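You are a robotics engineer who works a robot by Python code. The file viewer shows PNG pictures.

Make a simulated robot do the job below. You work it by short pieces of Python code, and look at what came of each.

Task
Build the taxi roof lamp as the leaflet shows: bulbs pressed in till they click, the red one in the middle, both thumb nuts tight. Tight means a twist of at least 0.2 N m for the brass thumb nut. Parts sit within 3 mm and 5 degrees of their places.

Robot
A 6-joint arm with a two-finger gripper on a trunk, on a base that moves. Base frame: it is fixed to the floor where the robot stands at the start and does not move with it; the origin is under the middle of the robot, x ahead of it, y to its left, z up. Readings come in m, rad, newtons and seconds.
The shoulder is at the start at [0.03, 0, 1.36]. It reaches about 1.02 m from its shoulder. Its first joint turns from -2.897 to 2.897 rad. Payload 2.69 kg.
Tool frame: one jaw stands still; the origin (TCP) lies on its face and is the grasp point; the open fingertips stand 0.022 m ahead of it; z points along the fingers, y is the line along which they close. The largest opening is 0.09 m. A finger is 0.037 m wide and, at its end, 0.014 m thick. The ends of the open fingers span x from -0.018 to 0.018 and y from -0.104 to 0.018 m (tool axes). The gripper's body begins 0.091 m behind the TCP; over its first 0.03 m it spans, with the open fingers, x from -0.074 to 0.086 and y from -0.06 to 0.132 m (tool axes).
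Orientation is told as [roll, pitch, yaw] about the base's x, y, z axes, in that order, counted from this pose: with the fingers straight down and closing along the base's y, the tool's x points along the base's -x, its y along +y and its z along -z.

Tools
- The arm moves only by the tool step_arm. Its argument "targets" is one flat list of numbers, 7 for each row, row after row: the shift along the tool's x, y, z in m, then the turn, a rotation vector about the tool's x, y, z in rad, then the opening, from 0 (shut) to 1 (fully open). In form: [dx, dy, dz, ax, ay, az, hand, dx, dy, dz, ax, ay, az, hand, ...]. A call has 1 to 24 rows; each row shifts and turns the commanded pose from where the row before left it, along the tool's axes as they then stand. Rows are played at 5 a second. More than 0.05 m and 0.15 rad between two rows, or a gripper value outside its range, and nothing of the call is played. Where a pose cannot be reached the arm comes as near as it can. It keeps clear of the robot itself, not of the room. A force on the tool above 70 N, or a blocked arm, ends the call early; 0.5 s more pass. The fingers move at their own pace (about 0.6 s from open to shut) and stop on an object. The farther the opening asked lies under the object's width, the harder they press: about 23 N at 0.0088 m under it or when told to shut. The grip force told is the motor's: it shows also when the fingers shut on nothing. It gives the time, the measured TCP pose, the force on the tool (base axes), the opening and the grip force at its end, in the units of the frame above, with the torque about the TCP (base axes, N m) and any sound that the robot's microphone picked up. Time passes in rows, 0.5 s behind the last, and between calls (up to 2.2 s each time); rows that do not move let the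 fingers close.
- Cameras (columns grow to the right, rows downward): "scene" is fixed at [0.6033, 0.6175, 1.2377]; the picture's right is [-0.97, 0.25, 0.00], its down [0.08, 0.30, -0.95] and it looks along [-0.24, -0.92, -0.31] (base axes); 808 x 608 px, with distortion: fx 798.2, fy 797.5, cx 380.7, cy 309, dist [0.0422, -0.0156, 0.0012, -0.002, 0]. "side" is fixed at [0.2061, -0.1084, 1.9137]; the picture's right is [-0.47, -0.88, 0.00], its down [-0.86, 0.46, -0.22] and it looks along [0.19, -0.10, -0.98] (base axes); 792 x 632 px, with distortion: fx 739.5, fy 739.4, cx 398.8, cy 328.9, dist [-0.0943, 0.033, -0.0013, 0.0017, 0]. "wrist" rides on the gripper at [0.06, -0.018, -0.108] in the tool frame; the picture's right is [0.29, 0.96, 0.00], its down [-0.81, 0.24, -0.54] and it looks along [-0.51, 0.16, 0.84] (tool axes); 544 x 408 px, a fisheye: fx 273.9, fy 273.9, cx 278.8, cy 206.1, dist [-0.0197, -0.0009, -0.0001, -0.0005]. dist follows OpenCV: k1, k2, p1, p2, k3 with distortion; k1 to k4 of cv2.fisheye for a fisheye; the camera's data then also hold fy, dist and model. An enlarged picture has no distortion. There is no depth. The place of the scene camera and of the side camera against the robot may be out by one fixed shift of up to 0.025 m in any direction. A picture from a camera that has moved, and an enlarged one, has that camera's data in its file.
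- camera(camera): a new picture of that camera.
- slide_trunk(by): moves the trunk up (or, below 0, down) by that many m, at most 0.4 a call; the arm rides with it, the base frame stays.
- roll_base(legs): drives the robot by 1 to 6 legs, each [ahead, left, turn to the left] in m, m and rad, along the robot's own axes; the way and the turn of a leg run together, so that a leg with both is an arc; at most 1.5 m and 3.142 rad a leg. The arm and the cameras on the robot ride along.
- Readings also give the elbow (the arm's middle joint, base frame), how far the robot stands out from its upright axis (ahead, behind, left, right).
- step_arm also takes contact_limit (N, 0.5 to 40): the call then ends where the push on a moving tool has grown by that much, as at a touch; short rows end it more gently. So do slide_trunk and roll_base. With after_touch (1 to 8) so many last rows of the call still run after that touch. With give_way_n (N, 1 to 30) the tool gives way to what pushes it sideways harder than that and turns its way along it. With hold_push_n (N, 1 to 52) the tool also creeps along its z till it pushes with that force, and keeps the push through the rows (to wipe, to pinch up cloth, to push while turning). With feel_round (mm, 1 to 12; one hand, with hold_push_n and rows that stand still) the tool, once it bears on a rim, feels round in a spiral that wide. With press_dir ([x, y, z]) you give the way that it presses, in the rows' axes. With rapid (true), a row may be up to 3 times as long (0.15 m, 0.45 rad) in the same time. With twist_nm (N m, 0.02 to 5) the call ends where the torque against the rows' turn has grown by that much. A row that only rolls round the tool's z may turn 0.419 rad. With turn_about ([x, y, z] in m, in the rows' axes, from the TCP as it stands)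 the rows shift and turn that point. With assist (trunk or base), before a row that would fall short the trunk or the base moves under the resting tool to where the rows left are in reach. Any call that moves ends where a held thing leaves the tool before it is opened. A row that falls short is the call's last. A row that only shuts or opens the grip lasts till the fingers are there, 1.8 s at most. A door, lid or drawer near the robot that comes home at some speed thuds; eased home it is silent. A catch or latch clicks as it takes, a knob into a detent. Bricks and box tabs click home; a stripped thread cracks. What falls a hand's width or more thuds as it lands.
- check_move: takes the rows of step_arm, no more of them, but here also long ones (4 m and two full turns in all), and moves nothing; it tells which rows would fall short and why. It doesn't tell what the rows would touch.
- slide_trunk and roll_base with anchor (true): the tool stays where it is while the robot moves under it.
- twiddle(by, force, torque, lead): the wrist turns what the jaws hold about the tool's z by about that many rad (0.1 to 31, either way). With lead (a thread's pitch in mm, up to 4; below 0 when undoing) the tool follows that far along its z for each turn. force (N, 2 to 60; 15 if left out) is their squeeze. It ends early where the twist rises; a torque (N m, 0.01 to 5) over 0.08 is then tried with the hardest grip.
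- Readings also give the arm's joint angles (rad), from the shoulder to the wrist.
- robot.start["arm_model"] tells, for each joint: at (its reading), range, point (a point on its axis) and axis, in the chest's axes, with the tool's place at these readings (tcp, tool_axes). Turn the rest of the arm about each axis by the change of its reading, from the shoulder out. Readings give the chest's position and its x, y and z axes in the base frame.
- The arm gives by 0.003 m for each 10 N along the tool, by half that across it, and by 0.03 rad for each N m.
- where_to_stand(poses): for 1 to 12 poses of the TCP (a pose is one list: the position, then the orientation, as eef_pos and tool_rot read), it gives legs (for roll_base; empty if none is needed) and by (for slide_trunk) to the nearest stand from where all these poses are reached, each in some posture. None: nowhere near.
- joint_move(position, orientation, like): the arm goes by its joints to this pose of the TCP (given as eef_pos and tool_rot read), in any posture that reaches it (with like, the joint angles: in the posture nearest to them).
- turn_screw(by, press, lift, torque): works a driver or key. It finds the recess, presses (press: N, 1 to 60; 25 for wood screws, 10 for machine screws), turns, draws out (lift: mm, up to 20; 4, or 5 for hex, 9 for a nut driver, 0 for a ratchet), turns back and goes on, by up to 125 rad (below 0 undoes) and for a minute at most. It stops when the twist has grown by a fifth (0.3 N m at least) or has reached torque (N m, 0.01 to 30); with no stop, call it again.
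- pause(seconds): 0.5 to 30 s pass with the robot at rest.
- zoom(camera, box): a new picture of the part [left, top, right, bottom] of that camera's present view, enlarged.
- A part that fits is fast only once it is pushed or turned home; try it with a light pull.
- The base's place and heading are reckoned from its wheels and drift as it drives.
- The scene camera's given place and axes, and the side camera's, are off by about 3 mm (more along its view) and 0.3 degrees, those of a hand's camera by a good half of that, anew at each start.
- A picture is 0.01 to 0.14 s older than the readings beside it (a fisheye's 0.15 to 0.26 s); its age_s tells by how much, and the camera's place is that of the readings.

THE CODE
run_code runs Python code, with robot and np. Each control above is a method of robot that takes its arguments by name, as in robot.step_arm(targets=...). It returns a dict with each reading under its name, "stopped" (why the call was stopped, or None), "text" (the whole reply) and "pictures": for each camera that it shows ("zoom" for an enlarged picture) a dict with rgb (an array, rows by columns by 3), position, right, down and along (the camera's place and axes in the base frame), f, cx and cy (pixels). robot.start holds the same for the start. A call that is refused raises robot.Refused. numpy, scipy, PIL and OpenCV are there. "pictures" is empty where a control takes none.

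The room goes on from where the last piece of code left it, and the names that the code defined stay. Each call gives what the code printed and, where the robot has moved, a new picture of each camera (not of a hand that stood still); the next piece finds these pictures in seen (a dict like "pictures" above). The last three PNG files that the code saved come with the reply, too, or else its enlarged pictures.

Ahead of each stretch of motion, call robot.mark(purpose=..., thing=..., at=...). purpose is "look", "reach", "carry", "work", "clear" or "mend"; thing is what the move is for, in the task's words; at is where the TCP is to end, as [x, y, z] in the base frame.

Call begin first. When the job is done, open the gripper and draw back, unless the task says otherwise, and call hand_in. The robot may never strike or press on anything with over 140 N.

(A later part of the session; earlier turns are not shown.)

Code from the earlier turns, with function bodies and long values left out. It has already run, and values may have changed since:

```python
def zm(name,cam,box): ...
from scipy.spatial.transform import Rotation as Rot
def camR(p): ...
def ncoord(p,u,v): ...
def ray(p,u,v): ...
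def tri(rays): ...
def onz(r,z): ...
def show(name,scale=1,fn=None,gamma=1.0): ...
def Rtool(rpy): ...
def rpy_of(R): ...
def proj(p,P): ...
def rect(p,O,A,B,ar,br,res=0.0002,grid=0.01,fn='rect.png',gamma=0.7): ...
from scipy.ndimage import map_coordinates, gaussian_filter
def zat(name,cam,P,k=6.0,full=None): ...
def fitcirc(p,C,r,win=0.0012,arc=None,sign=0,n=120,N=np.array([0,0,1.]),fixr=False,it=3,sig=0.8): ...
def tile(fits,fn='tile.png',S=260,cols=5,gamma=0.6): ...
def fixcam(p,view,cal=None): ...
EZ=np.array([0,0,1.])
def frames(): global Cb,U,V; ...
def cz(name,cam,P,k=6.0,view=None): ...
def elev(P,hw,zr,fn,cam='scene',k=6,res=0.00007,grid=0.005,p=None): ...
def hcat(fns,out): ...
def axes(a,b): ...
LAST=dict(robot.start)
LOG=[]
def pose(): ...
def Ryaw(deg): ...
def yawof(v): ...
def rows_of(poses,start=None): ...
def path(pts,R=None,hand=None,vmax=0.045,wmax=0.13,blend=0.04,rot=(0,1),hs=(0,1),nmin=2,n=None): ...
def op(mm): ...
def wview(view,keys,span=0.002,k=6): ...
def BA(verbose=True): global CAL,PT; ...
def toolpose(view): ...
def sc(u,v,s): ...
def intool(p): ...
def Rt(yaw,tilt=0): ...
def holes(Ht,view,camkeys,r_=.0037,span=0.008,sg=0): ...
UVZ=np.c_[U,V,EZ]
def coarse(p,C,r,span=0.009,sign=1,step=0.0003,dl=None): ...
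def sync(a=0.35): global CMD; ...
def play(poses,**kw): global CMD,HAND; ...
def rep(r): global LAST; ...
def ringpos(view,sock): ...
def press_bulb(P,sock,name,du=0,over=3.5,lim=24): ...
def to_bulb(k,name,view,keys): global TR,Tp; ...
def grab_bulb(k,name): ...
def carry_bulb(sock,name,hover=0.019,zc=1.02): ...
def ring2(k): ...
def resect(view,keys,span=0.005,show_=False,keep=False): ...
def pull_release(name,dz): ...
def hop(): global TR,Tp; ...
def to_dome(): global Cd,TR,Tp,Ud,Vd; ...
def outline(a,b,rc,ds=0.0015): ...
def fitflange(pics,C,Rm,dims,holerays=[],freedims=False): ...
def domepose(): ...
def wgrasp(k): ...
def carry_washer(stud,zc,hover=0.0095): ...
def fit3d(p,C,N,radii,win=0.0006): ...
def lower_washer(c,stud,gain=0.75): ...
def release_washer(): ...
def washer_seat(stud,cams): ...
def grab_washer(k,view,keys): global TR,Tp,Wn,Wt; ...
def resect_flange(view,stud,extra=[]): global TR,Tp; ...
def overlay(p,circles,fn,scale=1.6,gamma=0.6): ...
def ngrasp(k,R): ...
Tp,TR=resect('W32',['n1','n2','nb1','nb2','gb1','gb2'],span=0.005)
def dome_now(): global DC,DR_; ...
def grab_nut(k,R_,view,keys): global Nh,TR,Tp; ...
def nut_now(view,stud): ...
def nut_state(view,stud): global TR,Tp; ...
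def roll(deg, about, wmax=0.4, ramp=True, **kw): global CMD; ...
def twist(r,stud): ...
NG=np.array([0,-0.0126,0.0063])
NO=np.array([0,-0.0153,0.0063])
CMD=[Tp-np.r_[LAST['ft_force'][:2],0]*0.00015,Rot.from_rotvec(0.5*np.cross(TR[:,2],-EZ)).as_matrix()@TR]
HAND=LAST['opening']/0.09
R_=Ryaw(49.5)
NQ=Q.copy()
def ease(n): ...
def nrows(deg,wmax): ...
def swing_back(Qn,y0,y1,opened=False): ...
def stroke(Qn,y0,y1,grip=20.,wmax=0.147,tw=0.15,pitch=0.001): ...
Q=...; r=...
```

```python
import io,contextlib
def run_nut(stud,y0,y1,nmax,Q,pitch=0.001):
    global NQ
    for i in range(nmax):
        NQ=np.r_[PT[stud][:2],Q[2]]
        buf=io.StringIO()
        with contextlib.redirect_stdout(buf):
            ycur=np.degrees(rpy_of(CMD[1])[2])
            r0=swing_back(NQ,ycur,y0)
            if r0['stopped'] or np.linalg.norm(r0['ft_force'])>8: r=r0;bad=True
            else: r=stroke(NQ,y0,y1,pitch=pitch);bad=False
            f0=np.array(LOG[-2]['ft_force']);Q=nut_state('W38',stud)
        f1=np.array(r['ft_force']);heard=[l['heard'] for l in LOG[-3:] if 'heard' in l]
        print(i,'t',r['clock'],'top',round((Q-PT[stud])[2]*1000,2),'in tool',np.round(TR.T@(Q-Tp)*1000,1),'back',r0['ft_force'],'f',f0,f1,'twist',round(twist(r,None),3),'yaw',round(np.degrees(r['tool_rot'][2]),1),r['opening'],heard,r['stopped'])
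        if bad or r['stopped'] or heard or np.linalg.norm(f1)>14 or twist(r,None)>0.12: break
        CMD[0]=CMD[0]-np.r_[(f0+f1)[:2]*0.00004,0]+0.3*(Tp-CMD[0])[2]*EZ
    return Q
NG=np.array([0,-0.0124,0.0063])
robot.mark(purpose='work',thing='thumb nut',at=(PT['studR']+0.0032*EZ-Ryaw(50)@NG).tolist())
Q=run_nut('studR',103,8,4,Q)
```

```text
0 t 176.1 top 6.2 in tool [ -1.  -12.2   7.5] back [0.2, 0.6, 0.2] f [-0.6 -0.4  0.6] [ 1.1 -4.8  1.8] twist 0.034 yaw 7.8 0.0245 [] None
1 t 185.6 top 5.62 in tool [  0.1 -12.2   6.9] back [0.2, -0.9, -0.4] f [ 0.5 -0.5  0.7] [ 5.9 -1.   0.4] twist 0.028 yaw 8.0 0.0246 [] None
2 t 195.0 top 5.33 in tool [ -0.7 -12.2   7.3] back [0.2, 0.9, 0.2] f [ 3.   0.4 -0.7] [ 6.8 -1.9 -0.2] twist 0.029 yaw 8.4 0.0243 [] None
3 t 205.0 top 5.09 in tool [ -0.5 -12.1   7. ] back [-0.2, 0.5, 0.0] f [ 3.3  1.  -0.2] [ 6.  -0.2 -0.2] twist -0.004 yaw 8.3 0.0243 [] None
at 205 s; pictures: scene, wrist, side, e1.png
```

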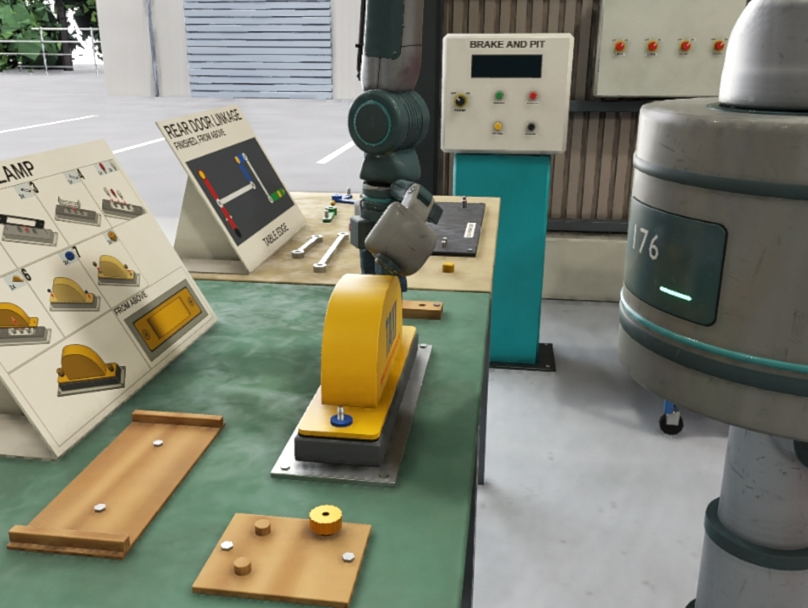

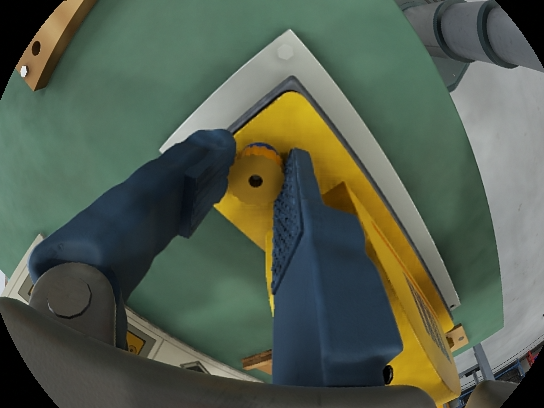

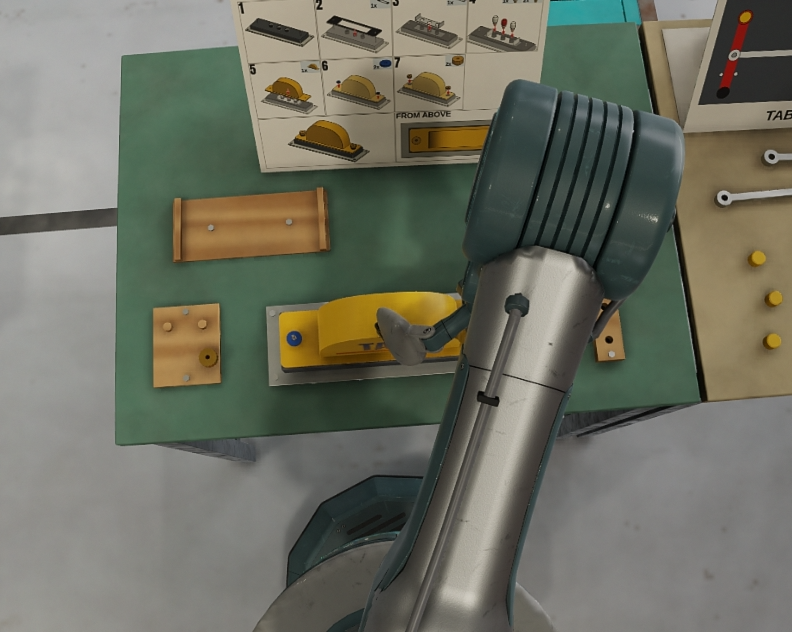

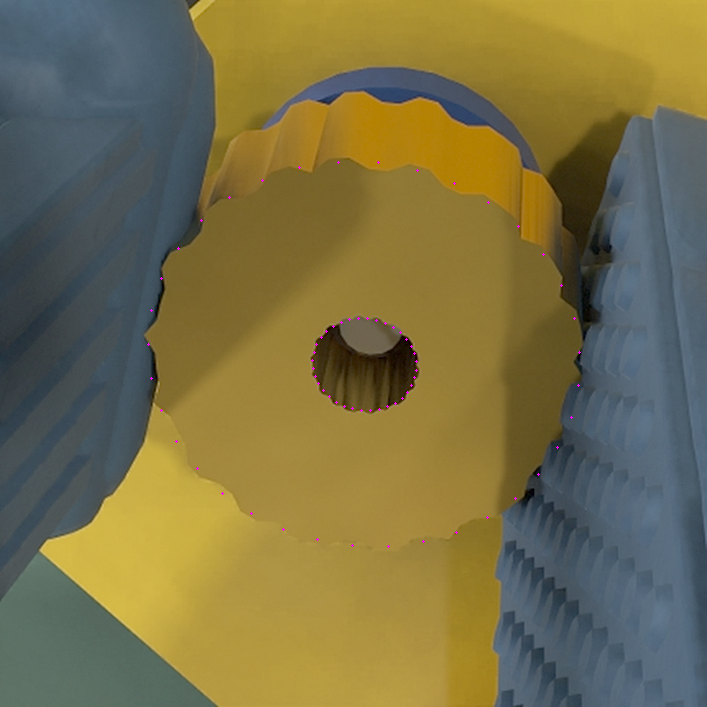

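```python
CMD[0]=CMD[0]-np.array([0.0004,0,0])
robot.mark(purpose='work',thing='thumb nut',at=(PT['studR']+0.0032*EZ-Ryaw(50)@NG).tolist())
Q=run_nut('studR',103,8,9,Q)
print([(l['clock']) for l in LOG[-7:]])
```

```text
0 t 214.8 top 4.66 in tool [ -0.6 -12.2   6.6] back [0.4, -0.4, -0.1] f [ 2.8  1.6 -0.1] [ 5.1 -3.9 -0.5] twist 0.033 yaw 8.1 0.0245 [] None
1 t 225.2 top 5.07 in tool [ -0.6 -12.2   6.8] back [0.1, 0.6, 0.0] f [3.5 0.3 0.3] [ 5.1 -4.4  0.7] twist 0.044 yaw 8.2 0.0243 [] None
2 t 235.8 top 4.06 in tool [ -1.  -12.2   8. ] back [0.6, -0.6, 0.2] f [ 2.7 -0.2  0.5] [ 7.3 -3.  -1.1] twist -0.006 yaw 8.3 0.0245 [] None
3 t 246.7 top 3.97 in tool [ -0.8 -12.1   6.8] back [-0.2, 0.3, 0.4] f [ 7.2  2.5 -0.2] [ 6.8 -4.4 -0.2] twist 0.023 yaw 8.3 0.0245 [] None
4 t 256.6 top 3.85 in tool [ -1.4 -12.2   7.5] back [0.0, -0.3, -0.5] f [ 4.8  1.9 -0.1] [ 6.8 -3.7 -0.3] twist 0.012 yaw 8.1 0.024 [] None
5 t 266.6 top 3.67 in tool [ -1.3 -12.3   7.5] back [-0.5, 0.0, 0.4] f [ 7.3  3.1 -0.3] [ 5.5 -5.1  0.5] twist 0.02 yaw 8.1 0.0241 [] None
6 t 276.5 top 3.7 in tool [ -1.6 -12.3   7.6] back [0.3, -0.5, 0.9] f [4.  0.6 0.2] [ 5.2 -5.1  0.9] twist 0.024 yaw 8.3 0.0246 [] None
7 t 284.1 top 3.63 in tool [  0.6 -12.2   7.1] back [0.2, -0.4, 0.1] f [ 7.6  0.1 -0.6] [ 1.8 -0.9  1. ] twist 0.031 yaw 65.2 0.0242 [] stopped in row 6: the held thing left the tool; the commanded pose is now the measured one
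[266.6, 271.0, 271.9, 276.5, 281.2, 282.1, 284.1]
at 284 s; pictures: scene, wrist, side, e1.png
```

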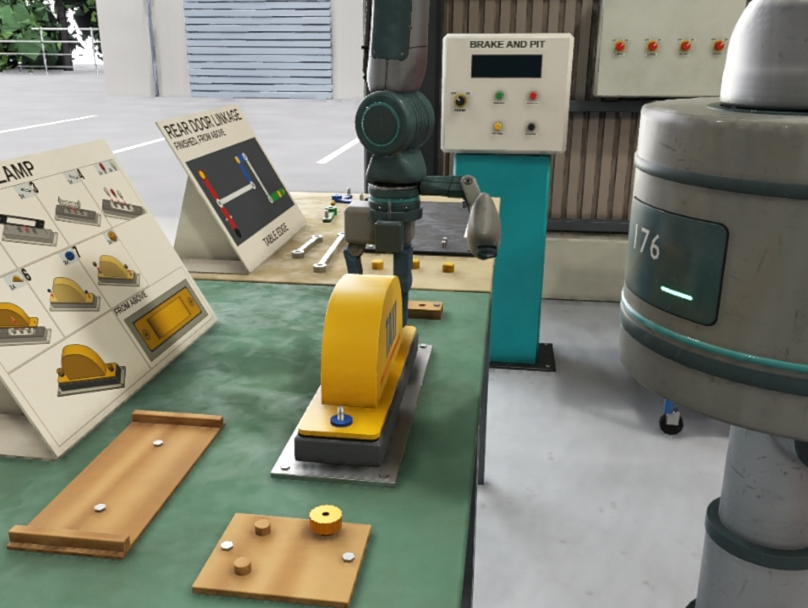

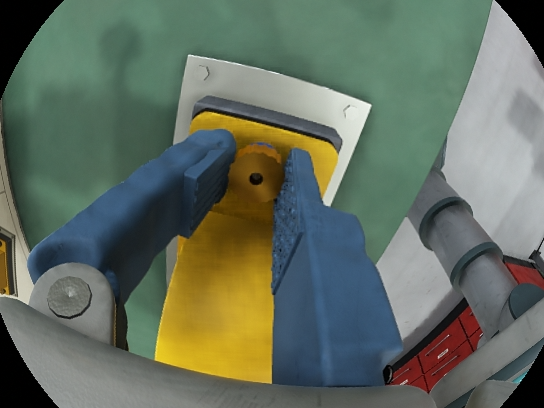

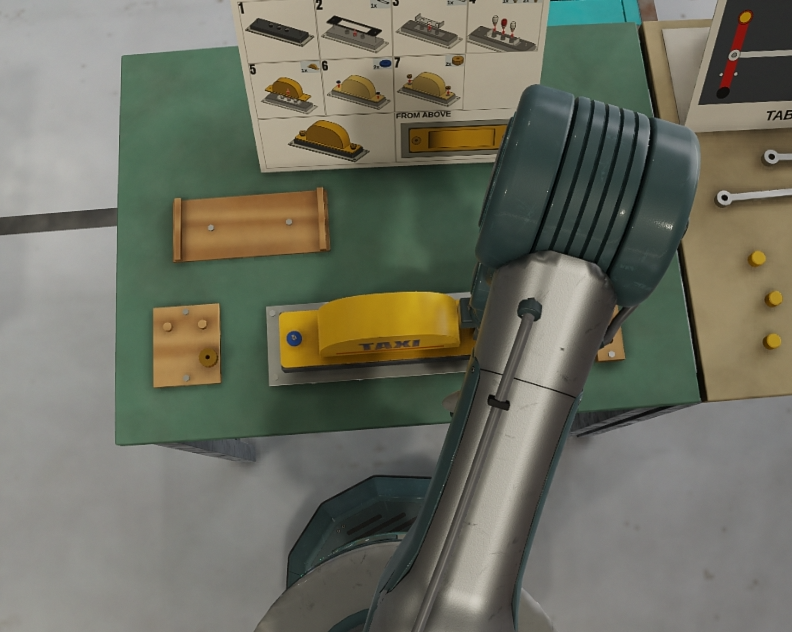

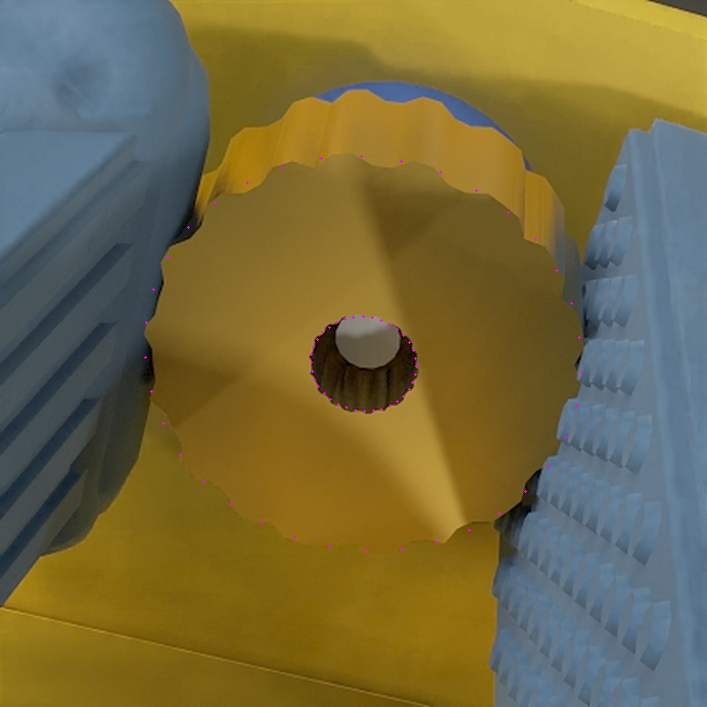

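```python
def nut_state(view,stud):
    global Tp,TR
    resect_flange(view,stud)
    P=Tp+TR@np.array([0,-0.0126,0.0072]);P[:2]=PT[stud][:2]
    p=cz('tw','wrist',P,k=6,view=view);f=fitcirc(p,coarse(p,P,.0032,.003,1,dl=.0003,step=.0002),.0032,win=.0005)
    S0=PT[stud];fs=fitcirc(p,coarse(p,S0,.002,.0007,-1),.002,win=.0003,arc=(110,250),sign=-1,fixr=True,it=1,n=60)
    o,dd=ray(p,*f['uv'])
    def on(S): t=((S-o)[:2]@dd[:2])/(dd[:2]@dd[:2]);return o+t*dd
    Q=on(S0);Q2=on(fs['C'])
    print('nut top',np.round((Q-S0)@UVZ*1000,2),'by stud tip',round((Q2-S0)[2]*1000,2),round(fs['res'],3),np.round((fs['C']-S0)*1000,2),'in tool',np.round(TR.T@(Q-Tp)*1000,2),'yaw',round(np.degrees(rpy_of(TR)[2]),1))
    if abs(Q2[2]-Q[2])<0.001 and fs['res']<0.05: Q[2]=Q2[2]
    overlay(p,[(f['C'],.0032),(fs['C'],.002)],'e1.png',scale=1.3);return Q
Q=nut_state('W38','studR');print(LAST['text'])
```

```text
flange n [49, 64] med px 0.09 tool [ 0.3383 -0.3107  0.9177] [-0.0079  0.0053  1.1378] vs reading [-1.02 -1.96 -1.23]
nut top [-0.08 -0.01  3.63] by stud tip 3.6 0.008 [-0.04  0.03  0.  ] in tool [  0.55 -12.24   7.1 ] yaw 65.2
clock: 284.1
eef_pos: [0.3393, -0.3087, 0.9189]
tool_rot: [-0.007, 0.006, 1.138]
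ft_force: [1.8, -0.9, 1.0]
torque: [0.04, 0.11, 0.03]
opening: 0.0242
grip_force: 11.2
joint angles: [0.787, 1.045, 0.0, 2.037, -0.042, 0.047, -1.883]
elbow: [0.2889, -0.2639, 1.5274]
joints allow a turn about the tool's z of: [5.061, -1.396]
trunk travel left (down, up): [-0.428, 0.112]
robot x, y, heading: [0.0019, 0.0012, 0.004]
stands out: [0.403, 0.27, 0.27, 0.396]
chest position: [0.0036, -0.0034, 1.3593]
chest axes: [[1.0, -0.0003, -0.0027], [0.0003, 1.0, 0.0021], [0.0027, -0.0021, 1.0]]
stopped in row 6: the held thing left the tool; the commanded pose is now the measured one
at 284 s; pictures: e1.png
```

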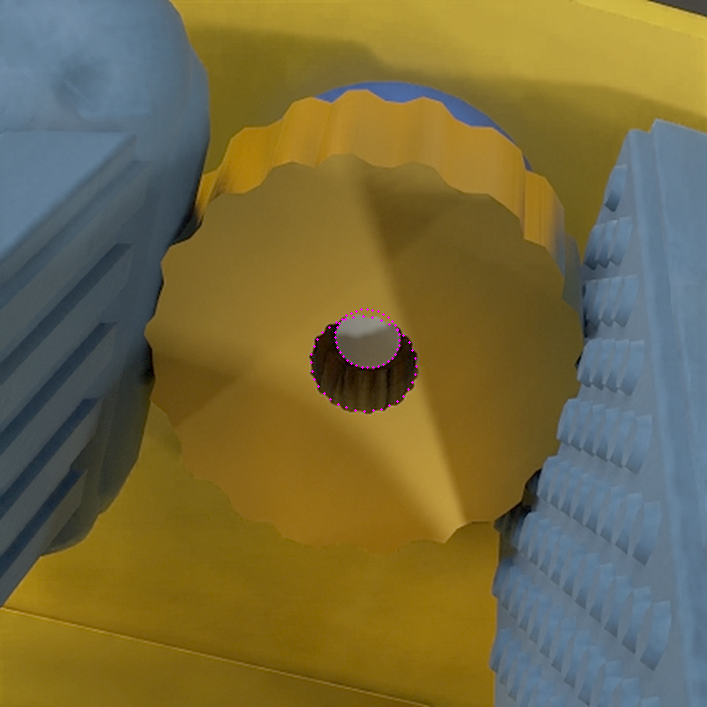

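```python
NG=np.array([0,-0.0122,0.0063])
def turn(Qn,y0,y1,grip=15.,wmax=0.147,tw=0.15,pitch=0.001):
    global CMD
    pl=[]
    for t in ease(nrows(y1-y0,wmax)):
        R=Ryaw(y0+(y1-y0)*t);pl.append((Qn-pitch*(y0-y1)/360*t*EZ-R@NG,R,op(grip)))
    r=play(pl,twist_nm=tw);print('  twist',round(twist(r,None),3))
    if r['stopped']: CMD=list(pose())
    return r
def stroke(Qn,y0,y1,grip=15.,**kw):
    R=Ryaw(y0);play([(Qn-R@NG,R,op(26.5)),(Qn-R@NG,R,op(21)),(Qn-R@NG,R,op(grip))])
    return turn(Qn,y0,y1,grip,**kw)
CMD=[Tp.copy(),Rot.from_rotvec(0.4*np.cross(TR[:,2],-EZ)).as_matrix()@TR]
robot.mark(purpose='work',thing='thumb nut',at=(PT['studR']+0.003*EZ-Ryaw(50)@NG).tolist())
Qn=Tp+Ryaw(65.2)@NG
r=turn(Qn,65.2,8)
Q=nut_state('W38','studR');print(np.round((Tp-CMD[0])*1000,2))
if not r['stopped']:
    CMD[0]=CMD[0]+0.7*(Tp-CMD[0])-np.r_[r['ft_force'][:2],0]*0.00005
    Q=run_nut('studR',103,8,3,Q)
```

```text
{'stopped': None, 'clock': 286.1, 'eef_pos': [0.3484, -0.3049, 0.9179], 'tool_rot': [-0.006, -0.005, 0.142], 'ft_force': [5.5, -1.4, 0.2], 'torque': [0.1, -0.02, 0.06], 'opening': 0.0238, 'grip_force': 22.1}
  err mm [ 0.74 -1.2   0.39] mrad [-5.2 -5.8  2.4] j [0.763, 1.045, 0.0, 2.032, -0.028, 0.052, -0.878]
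  twist -0.006
flange n [31, 65] med px 0.19 tool [ 0.3479 -0.3043  0.9175] [-0.0067 -0.0039  0.1443] vs reading [-0.54  0.57 -0.42]
nut top [-0.01  0.01  3.24] by stud tip 3.42 0.009 [-0.09 -0.03  0.  ] in tool [  0.37 -12.06   7.29] yaw 8.3
[ 0.21 -0.63 -0.03]
0 t 295.9 top 3.26 in tool [  0.3 -12.1   6.8] back [0.6, -1.6, -0.9] f [3.5 0.8 1.3] [ 6.7 -4.   0.3] twist 0.063 yaw 7.9 0.0238 [] None
1 t 305.6 top 3.02 in tool [  0.7 -12.1   6.9] back [-1.3, -0.2, -0.8] f [-0.1 -0.1  1.3] [ 4.9 -3.9 -0.4] twist 0.066 yaw 8.1 0.0239 [] None
2 t 313.9 top 2.89 in tool [  1.5 -12.1   6.7] back [-0.4, 0.2, 0.1] f [ 0.  -1.1  1.9] [1.9 2.5 1.4] twist -0.057 yaw 72.4 0.0238 [] stopped in row 5: the torque grew by the amount asked; the commanded pose is now the measured one
at 314 s; pictures: scene, wrist, side, e1.png
```

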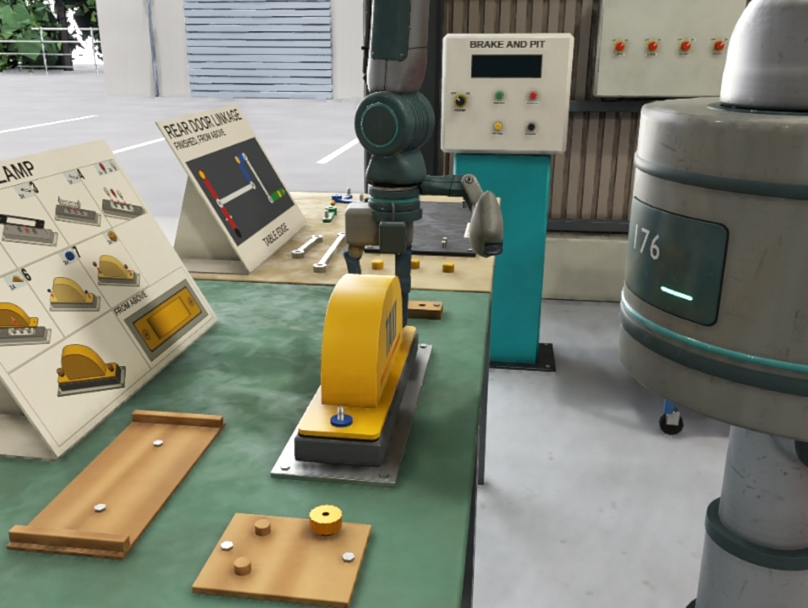

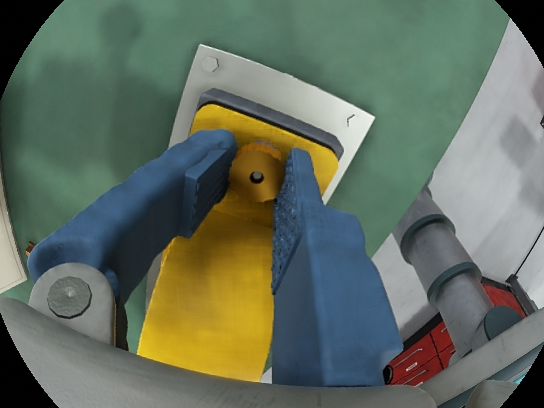

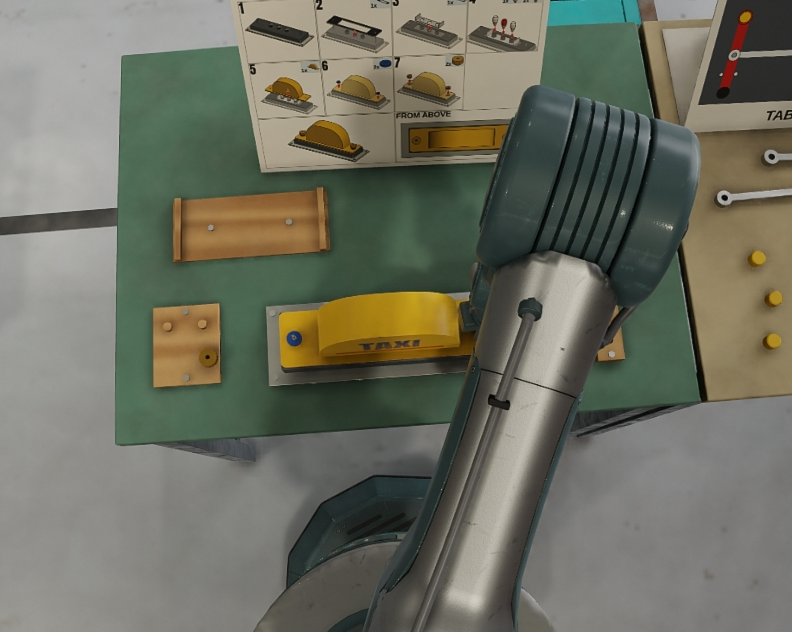

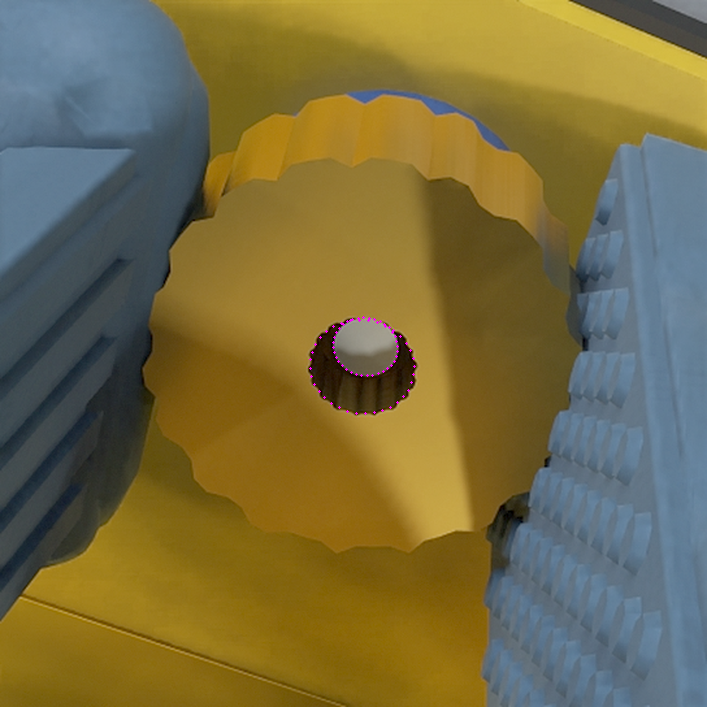

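```python
def knurl(view,Q):
    p=cz('tk','wrist',Q,k=6,view=view);g=[gaussian_filter(p['rgb'][...,c].astype(float),0.8) for c in range(3)]
    f=fitcirc(p,Q,.0032,win=.0005,n=360,it=1);E=np.array([onz(ray(p,*e),Q[2]) for e in f['E']])-f['C']
    th=np.arctan2(E[:,1],E[:,0]);rr=np.clip(np.hypot(E[:,0],E[:,1])-f['r'],-2e-4,2e-4)
    z=(rr*np.exp(-20j*th)).mean();return round(float(np.degrees(-np.angle(z))/20)%18,2),round(abs(z)*1e3,3)
def snug(deg,stud,n=3,tw=0.45):
    global CMD
    c=CMD[0]+CMD[1]@(TR.T@(Q-Tp));pl=[]
    for t in np.arange(1,n+1)/n:
        dR=Rot.from_euler('z',-deg*t,degrees=True).as_matrix();pl.append((c+dR@(CMD[0]-c),dR@CMD[1],HAND))
    r=play(pl+[pl[-1]]*2,twist_nm=tw)
    if r['stopped']: CMD=list(pose())
    print('twist about the stud',round(twist(r,None),3));return r
print('knurl',knurl('W38',Q))
robot.mark(purpose='work',thing='thumb nut',at=Tp.tolist())
r=snug(3,'studR')
Q=nut_state('W38','studR');print('knurl',knurl('W38',Q))
```

```text
knurl (0.08, np.float64(0.015))
{'stopped': None, 'clock': 315.0, 'eef_pos': [0.34, -0.3094, 0.9165], 'tool_rot': [-0.003, 0.003, 1.217], 'ft_force': [-0.5, -1.0, 2.0], 'torque': [-0.05, 0.0, 0.0], 'opening': 0.0238, 'grip_force': 20.8}
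  extra {'mean force': [-0.42, 0.01, 0.79]}
  err mm [ 0.02 -0.17  0.  ] mrad [2.2 0.2 5.4] j [0.789, 1.047, 0.0, 2.033, -0.037, 0.052, -1.967]
twist about the stud 0.014
flange n [50, 63] med px 0.1 tool [ 0.3384 -0.3109  0.9167] [-0.0034  0.0029  1.2169] vs reading [-1.59 -1.48  0.24]
nut top [-0.07 -0.01  2.95] by stud tip 2.89 0.009 [-0.07  0.05  0.  ] in tool [  1.39 -12.     6.81] yaw 69.7
knurl (16.41, np.float64(0.013))
at 315 s; pictures: scene, wrist, side, e1.png
```

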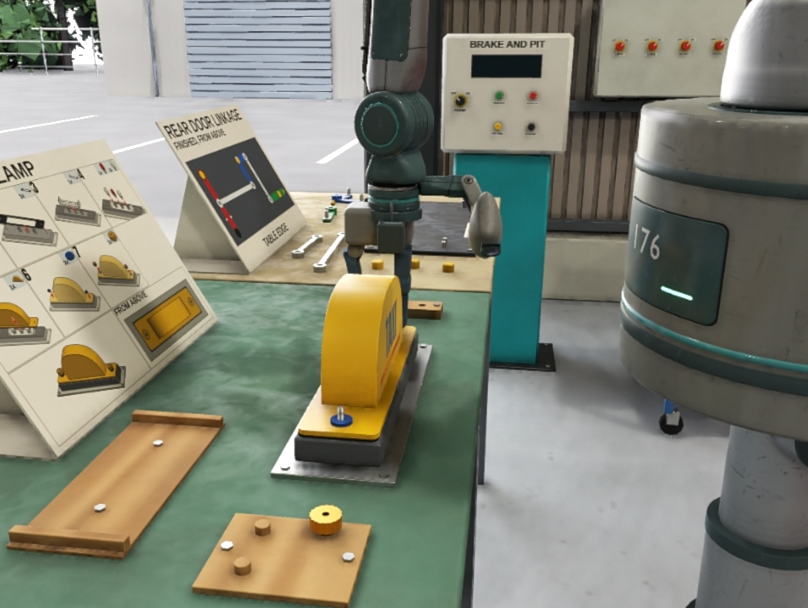

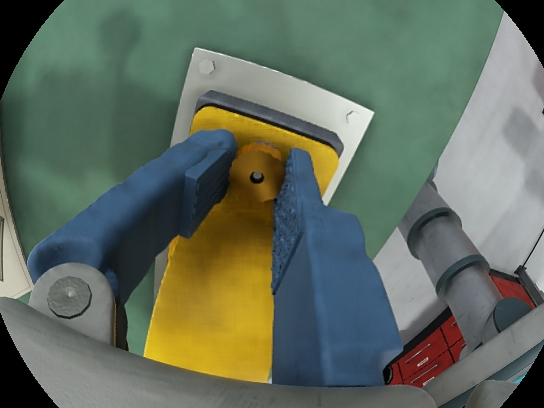

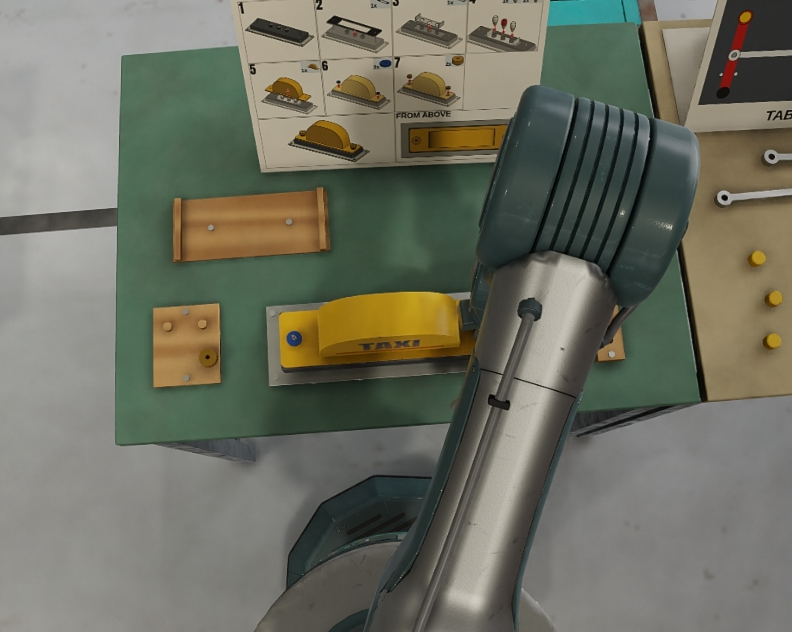

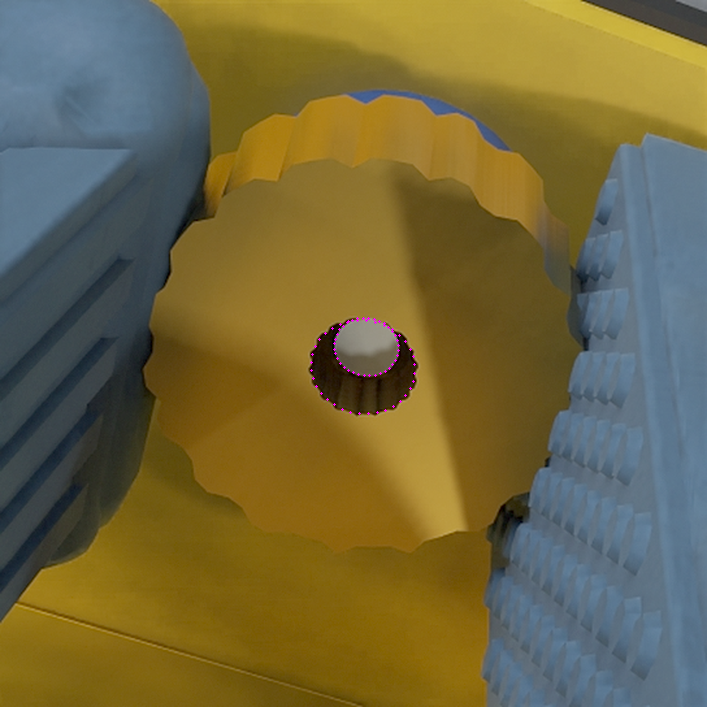

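```python
robot.mark(purpose='work',thing='thumb nut',at=Tp.tolist())
r=snug(61,'studR',n=16,tw=0.28)
Q=nut_state('W38','studR')
```

```text
{'stopped': 'stopped in row 8: the torque grew by the amount asked; the commanded pose is now the measured one', 'clock': 317.7, 'eef_pos': [0.3419, -0.3074, 0.9164], 'tool_rot': [0.0, 0.003, 0.785], 'ft_force': [0.2, -2.2, 1.0], 'torque': [0.05, 0.02, -0.11], 'opening': 0.0238, 'grip_force': 21.5}
  err mm [0. 0. 0.] mrad [  4.5   0.  638. ] j [0.775, 1.049, 0.0, 2.03, -0.059, 0.059, -1.503]
twist about the stud -0.092
flange n [21, 71] med px 0.3 tool [ 0.3417 -0.3074  0.9176] [0.0007 0.0033 0.7773] vs reading [-0.23 -0.01  1.21]
nut top [ 0.34 -0.09  3.44] by stud tip 2.83 0.008 [0.44 0.04 0.  ] in tool [  0.81 -12.08   7.13] yaw 44.5
at 318 s; pictures: scene, wrist, side, e1.png
```

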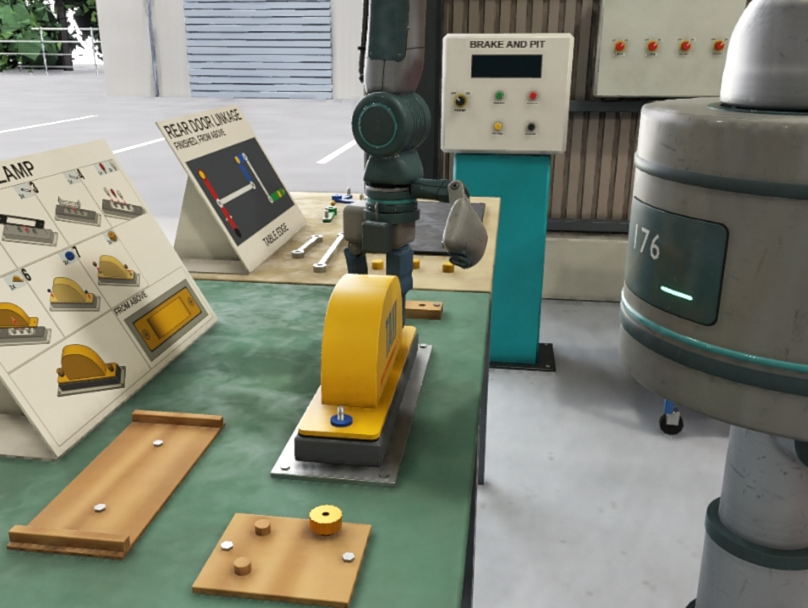

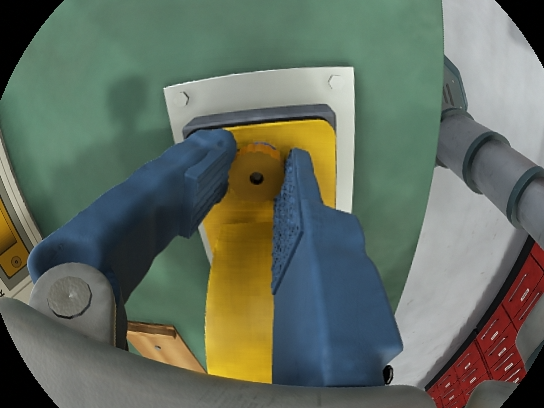

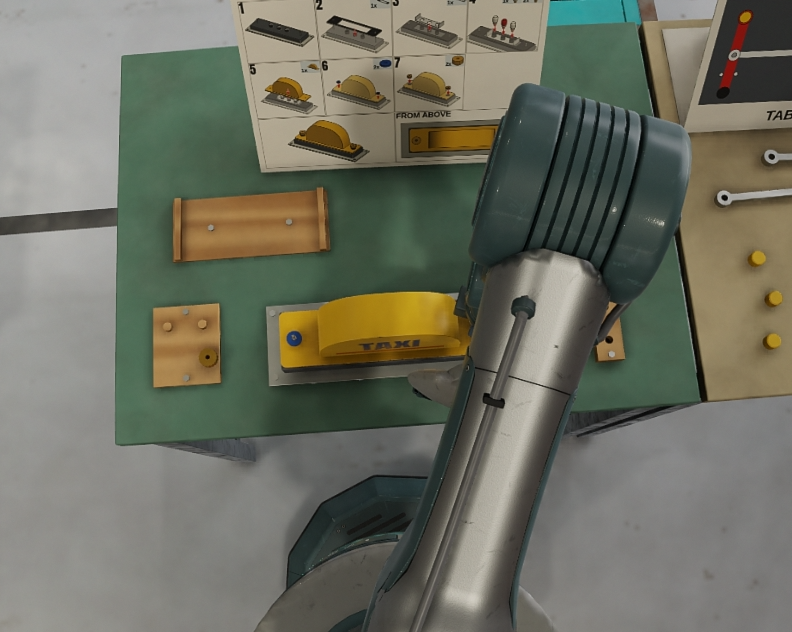

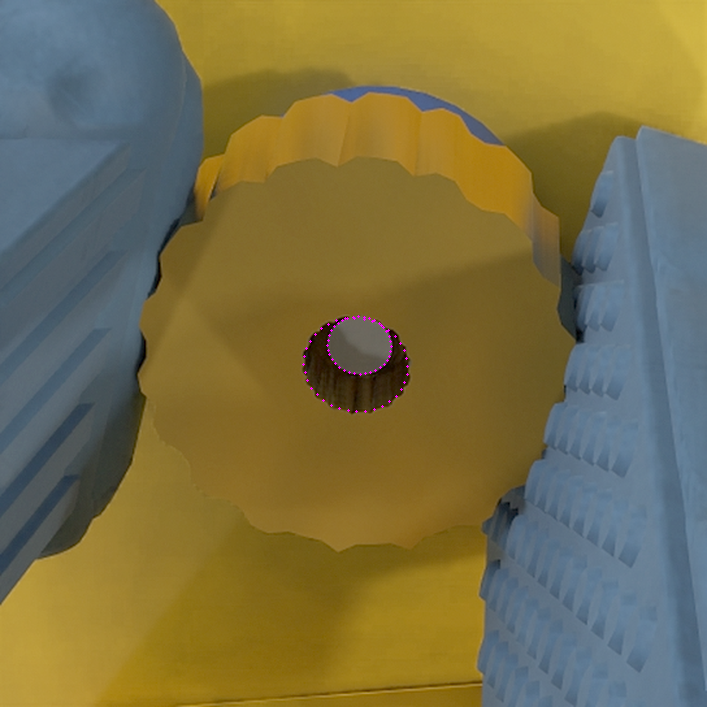

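```python
def knurl(view,Q):
    p=cz('tk','wrist',Q,k=6,view=view);f=fitcirc(p,Q,.0032,win=.0006)
    C=f['C'];vd=p['position']-C;a0=np.arctan2(vd[1],vd[0]);th=a0+np.radians(np.linspace(-45,45,300))
    out=0
    for dz in(0.003,0.005,0.007):
        uv=proj(p,C-dz*EZ+0.0131*np.c_[np.cos(th),np.sin(th),0*th]);v=map_coordinates(p['rgb'].astype(float).sum(2),[uv[:,1],uv[:,0]],order=1)
        out=out+(np.gradient(gaussian_filter(v,1.5))**2*np.exp(20j*th)).sum()
    return round(float(np.degrees(np.angle(out))/20)%18,2)
print('knurl',knurl('W38',Q))
r=snug(6,'studR',n=4,tw=0.55)
Q=nut_state('W38','studR');print('knurl',knurl('W38',Q))
```

```text
knurl 8.74
{'stopped': None, 'clock': 320.2, 'eef_pos': [0.3438, -0.307, 0.9167], 'tool_rot': [0.0, 0.002, 0.695], 'ft_force': [0.0, -1.3, 1.1], 'torque': [-0.05, 0.04, 0.24], 'opening': 0.0244, 'grip_force': 22.2}
  extra {'mean force': [-0.98, -1.14, 1.0]}
  err mm [ 0.9  -0.38  0.3 ] mrad [ 0.6 -0.8 14.7] j [0.775, 1.049, 0.0, 2.03, -0.031, 0.061, -1.436]
twist about the stud 0.25
flange n [21, 72] med px 0.1 tool [ 0.3422 -0.3065  0.9168] [-0.0006  0.0023  0.6946] vs reading [-1.57  0.49  0.09]
nut top [ 0.02 -0.01  2.93] by stud tip 2.79 0.007 [0.04 0.07 0.  ] in tool [  0.89 -12.11   6.83] yaw 39.8
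knurl 5.56
at 320 s; pictures: scene, wrist, side, e1.png
```

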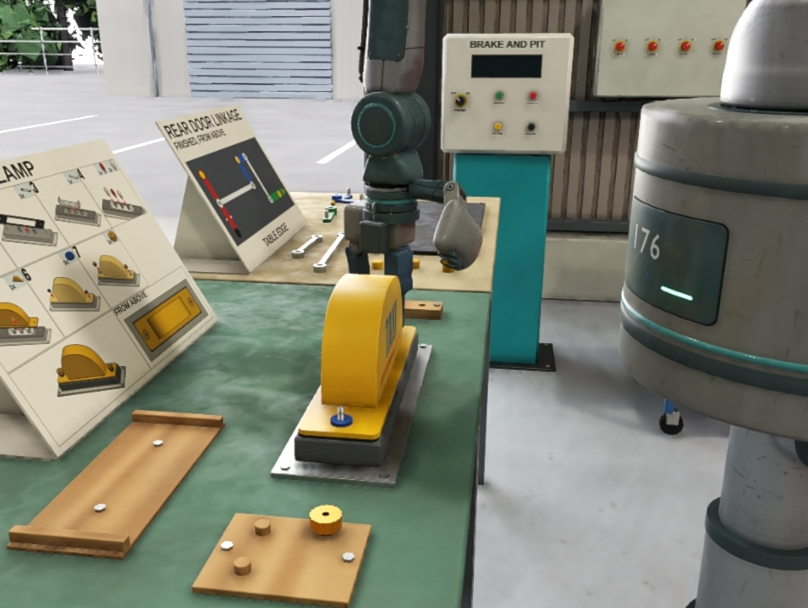

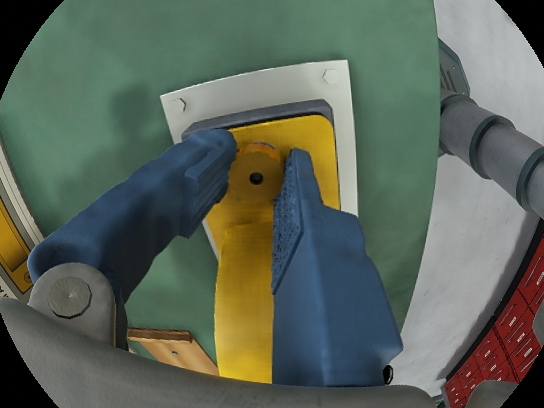

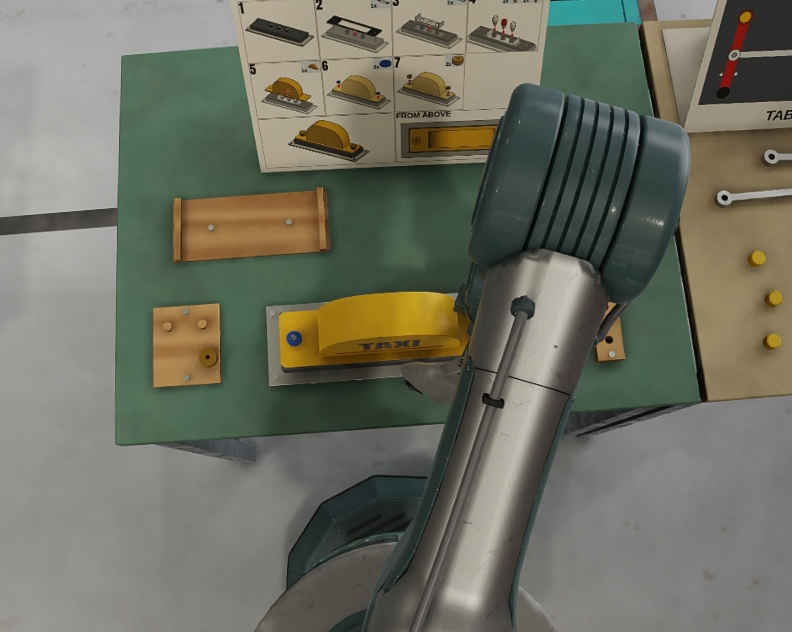

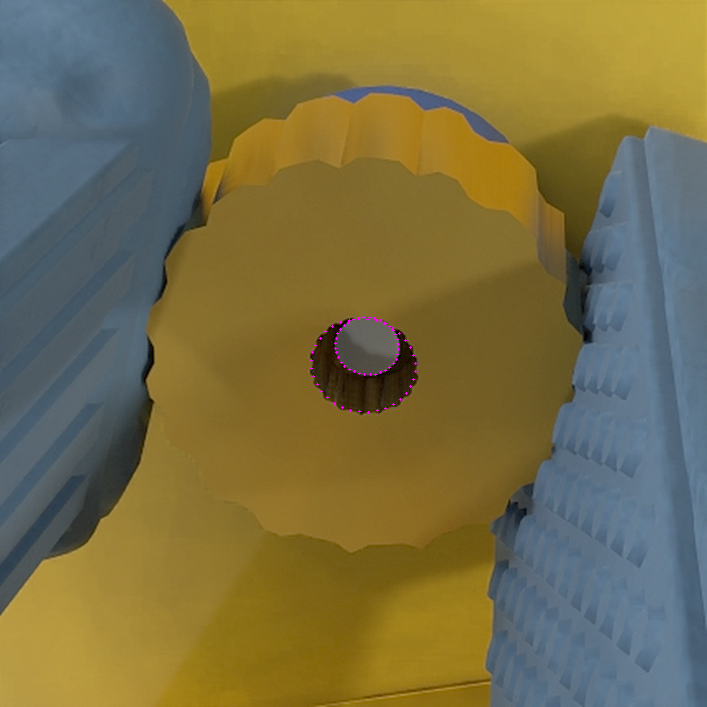

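```python
r=snug(14,'studR',n=6,tw=0.35)
Q=nut_state('W38','studR');print('knurl',knurl('W38',Q))
```

```text
{'stopped': None, 'clock': 322.3, 'eef_pos': [0.3447, -0.3044, 0.9165], 'tool_rot': [-0.001, 0.006, 0.447], 'ft_force': [1.2, 0.2, 1.0], 'torque': [0.02, 0.07, 0.27], 'opening': 0.0256, 'grip_force': 22.8}
  extra {'mean force': [0.41, -0.61, 1.14]}
  err mm [-0.82  0.85  0.1 ] mrad [-2.2  2.3 11.1] j [0.766, 1.049, 0.0, 2.028, -0.082, 0.065, -1.134]
twist about the stud 0.255
flange n [30, 69] med px 0.17 tool [ 0.3443 -0.3046  0.9167] [0.     0.0055 0.4481] vs reading [-0.4  -0.22  0.2 ]
nut top [ 0.01 -0.01  2.85] by stud tip 2.85 0.007 [-0.    0.01  0.  ] in tool [  0.58 -12.77   6.81] yaw 25.7
knurl 3.23
at 322 s; pictures: scene, wrist, side, e1.png
```

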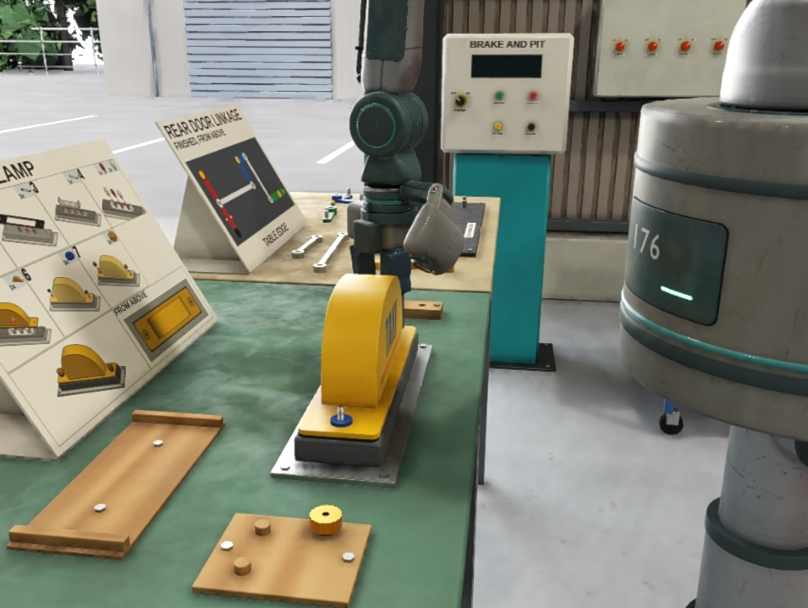

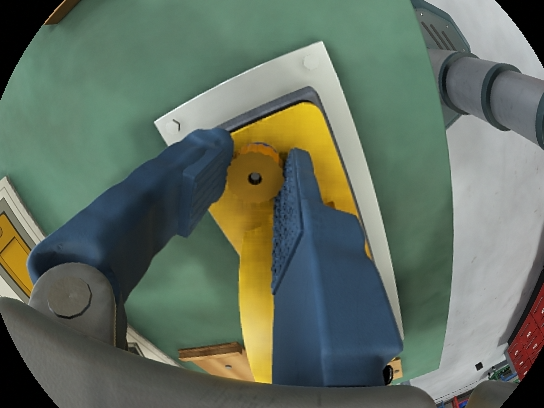

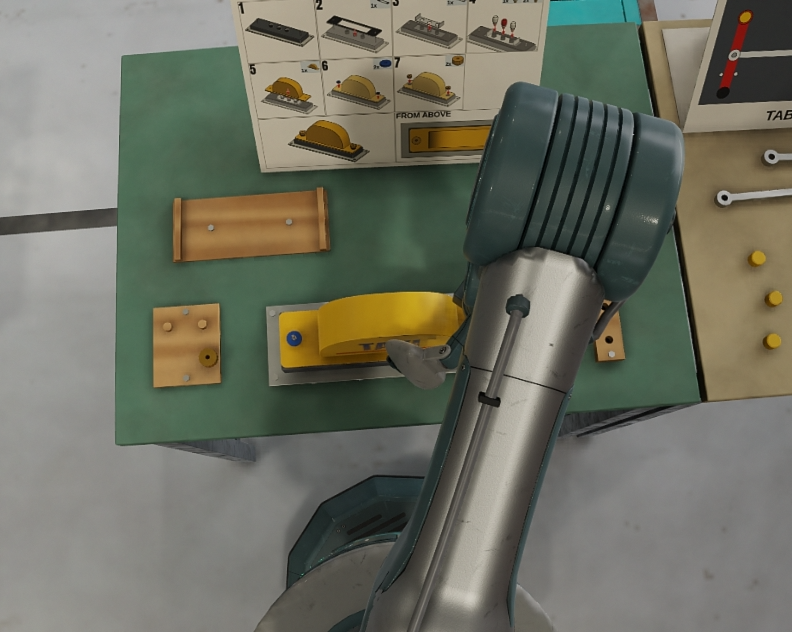

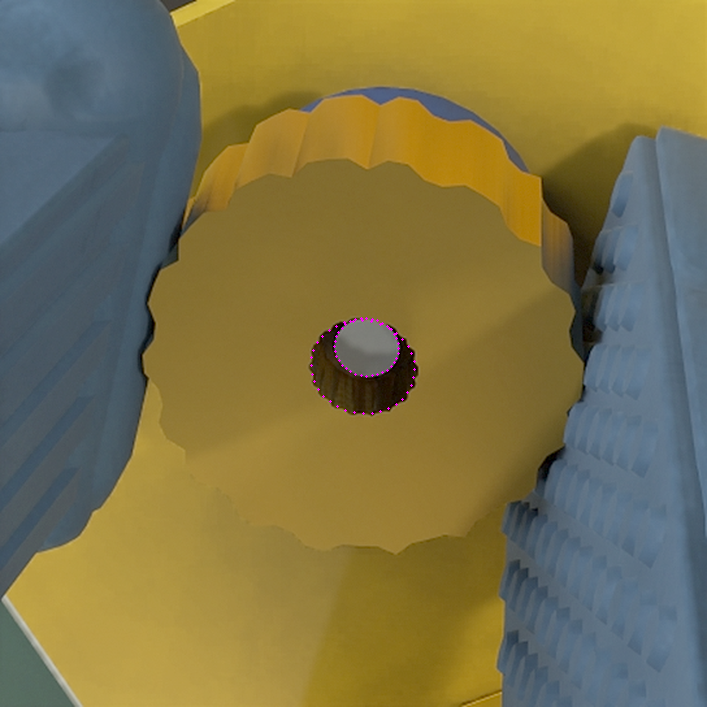

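```python
def snug_press(deg,press=0.002,n=6):
    global CMD
    c=CMD[0]+CMD[1]@(TR.T@(Q-Tp));pl=[]
    for i,t in enumerate(np.r_[0.03,np.arange(1,n+1)/n]):
        dR=Rot.from_euler('z',-deg*t,degrees=True).as_matrix();R=dR@CMD[1]
        pl.append((c+dR@(CMD[0]-c)-press*min(1,(i+1)/2)*R[:,1],R,op(10)))
    r=play(pl+[pl[-1]]*2,twist_nm=0.4)
    if r['stopped']: CMD=list(pose())
    r2=dict(r);r2['ft_force']=r.get('mean force',r['ft_force'])
    print('twist about the stud',round(twist(r2,None),3),'force in tool',np.round(CMD[1].T@r2['ft_force'],1));return r
robot.mark(purpose='work',thing='thumb nut',at=Tp.tolist())
r=snug_press(11)
Q=nut_state('W38','studR');print('knurl',knurl('W38',Q))
```

```text
{'stopped': None, 'clock': 324.2, 'eef_pos': [0.3463, -0.3044, 0.9161], 'tool_rot': [0.003, 0.004, 0.251], 'ft_force': [-1.6, 3.1, -0.5], 'torque': [-0.02, 0.04, 0.09], 'opening': 0.0256, 'grip_force': 23.4}
  extra {'mean force': [-2.06, 3.01, 0.21]}
  err mm [-2.05  2.08 -0.3 ] mrad [2.7 1.7 7. ] j [0.764, 1.051, 0.0, 2.021, -0.007, 0.073, -1.011]
twist about the stud 0.106 force in tool [ 1.3  3.4 -0.2]
flange n [33, 66] med px 0.2 tool [ 0.3462 -0.304   0.9167] [0.0036 0.0033 0.2524] vs reading [-0.1   0.42  0.61]
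nut top [ 0.02 -0.02  2.65] by stud tip 2.82 0.008 [-0.08 -0.02  0.  ] in tool [  0.1  -12.82   6.97] yaw 14.5
knurl 3.5
at 324 s; pictures: scene, wrist, side, e1.png
```

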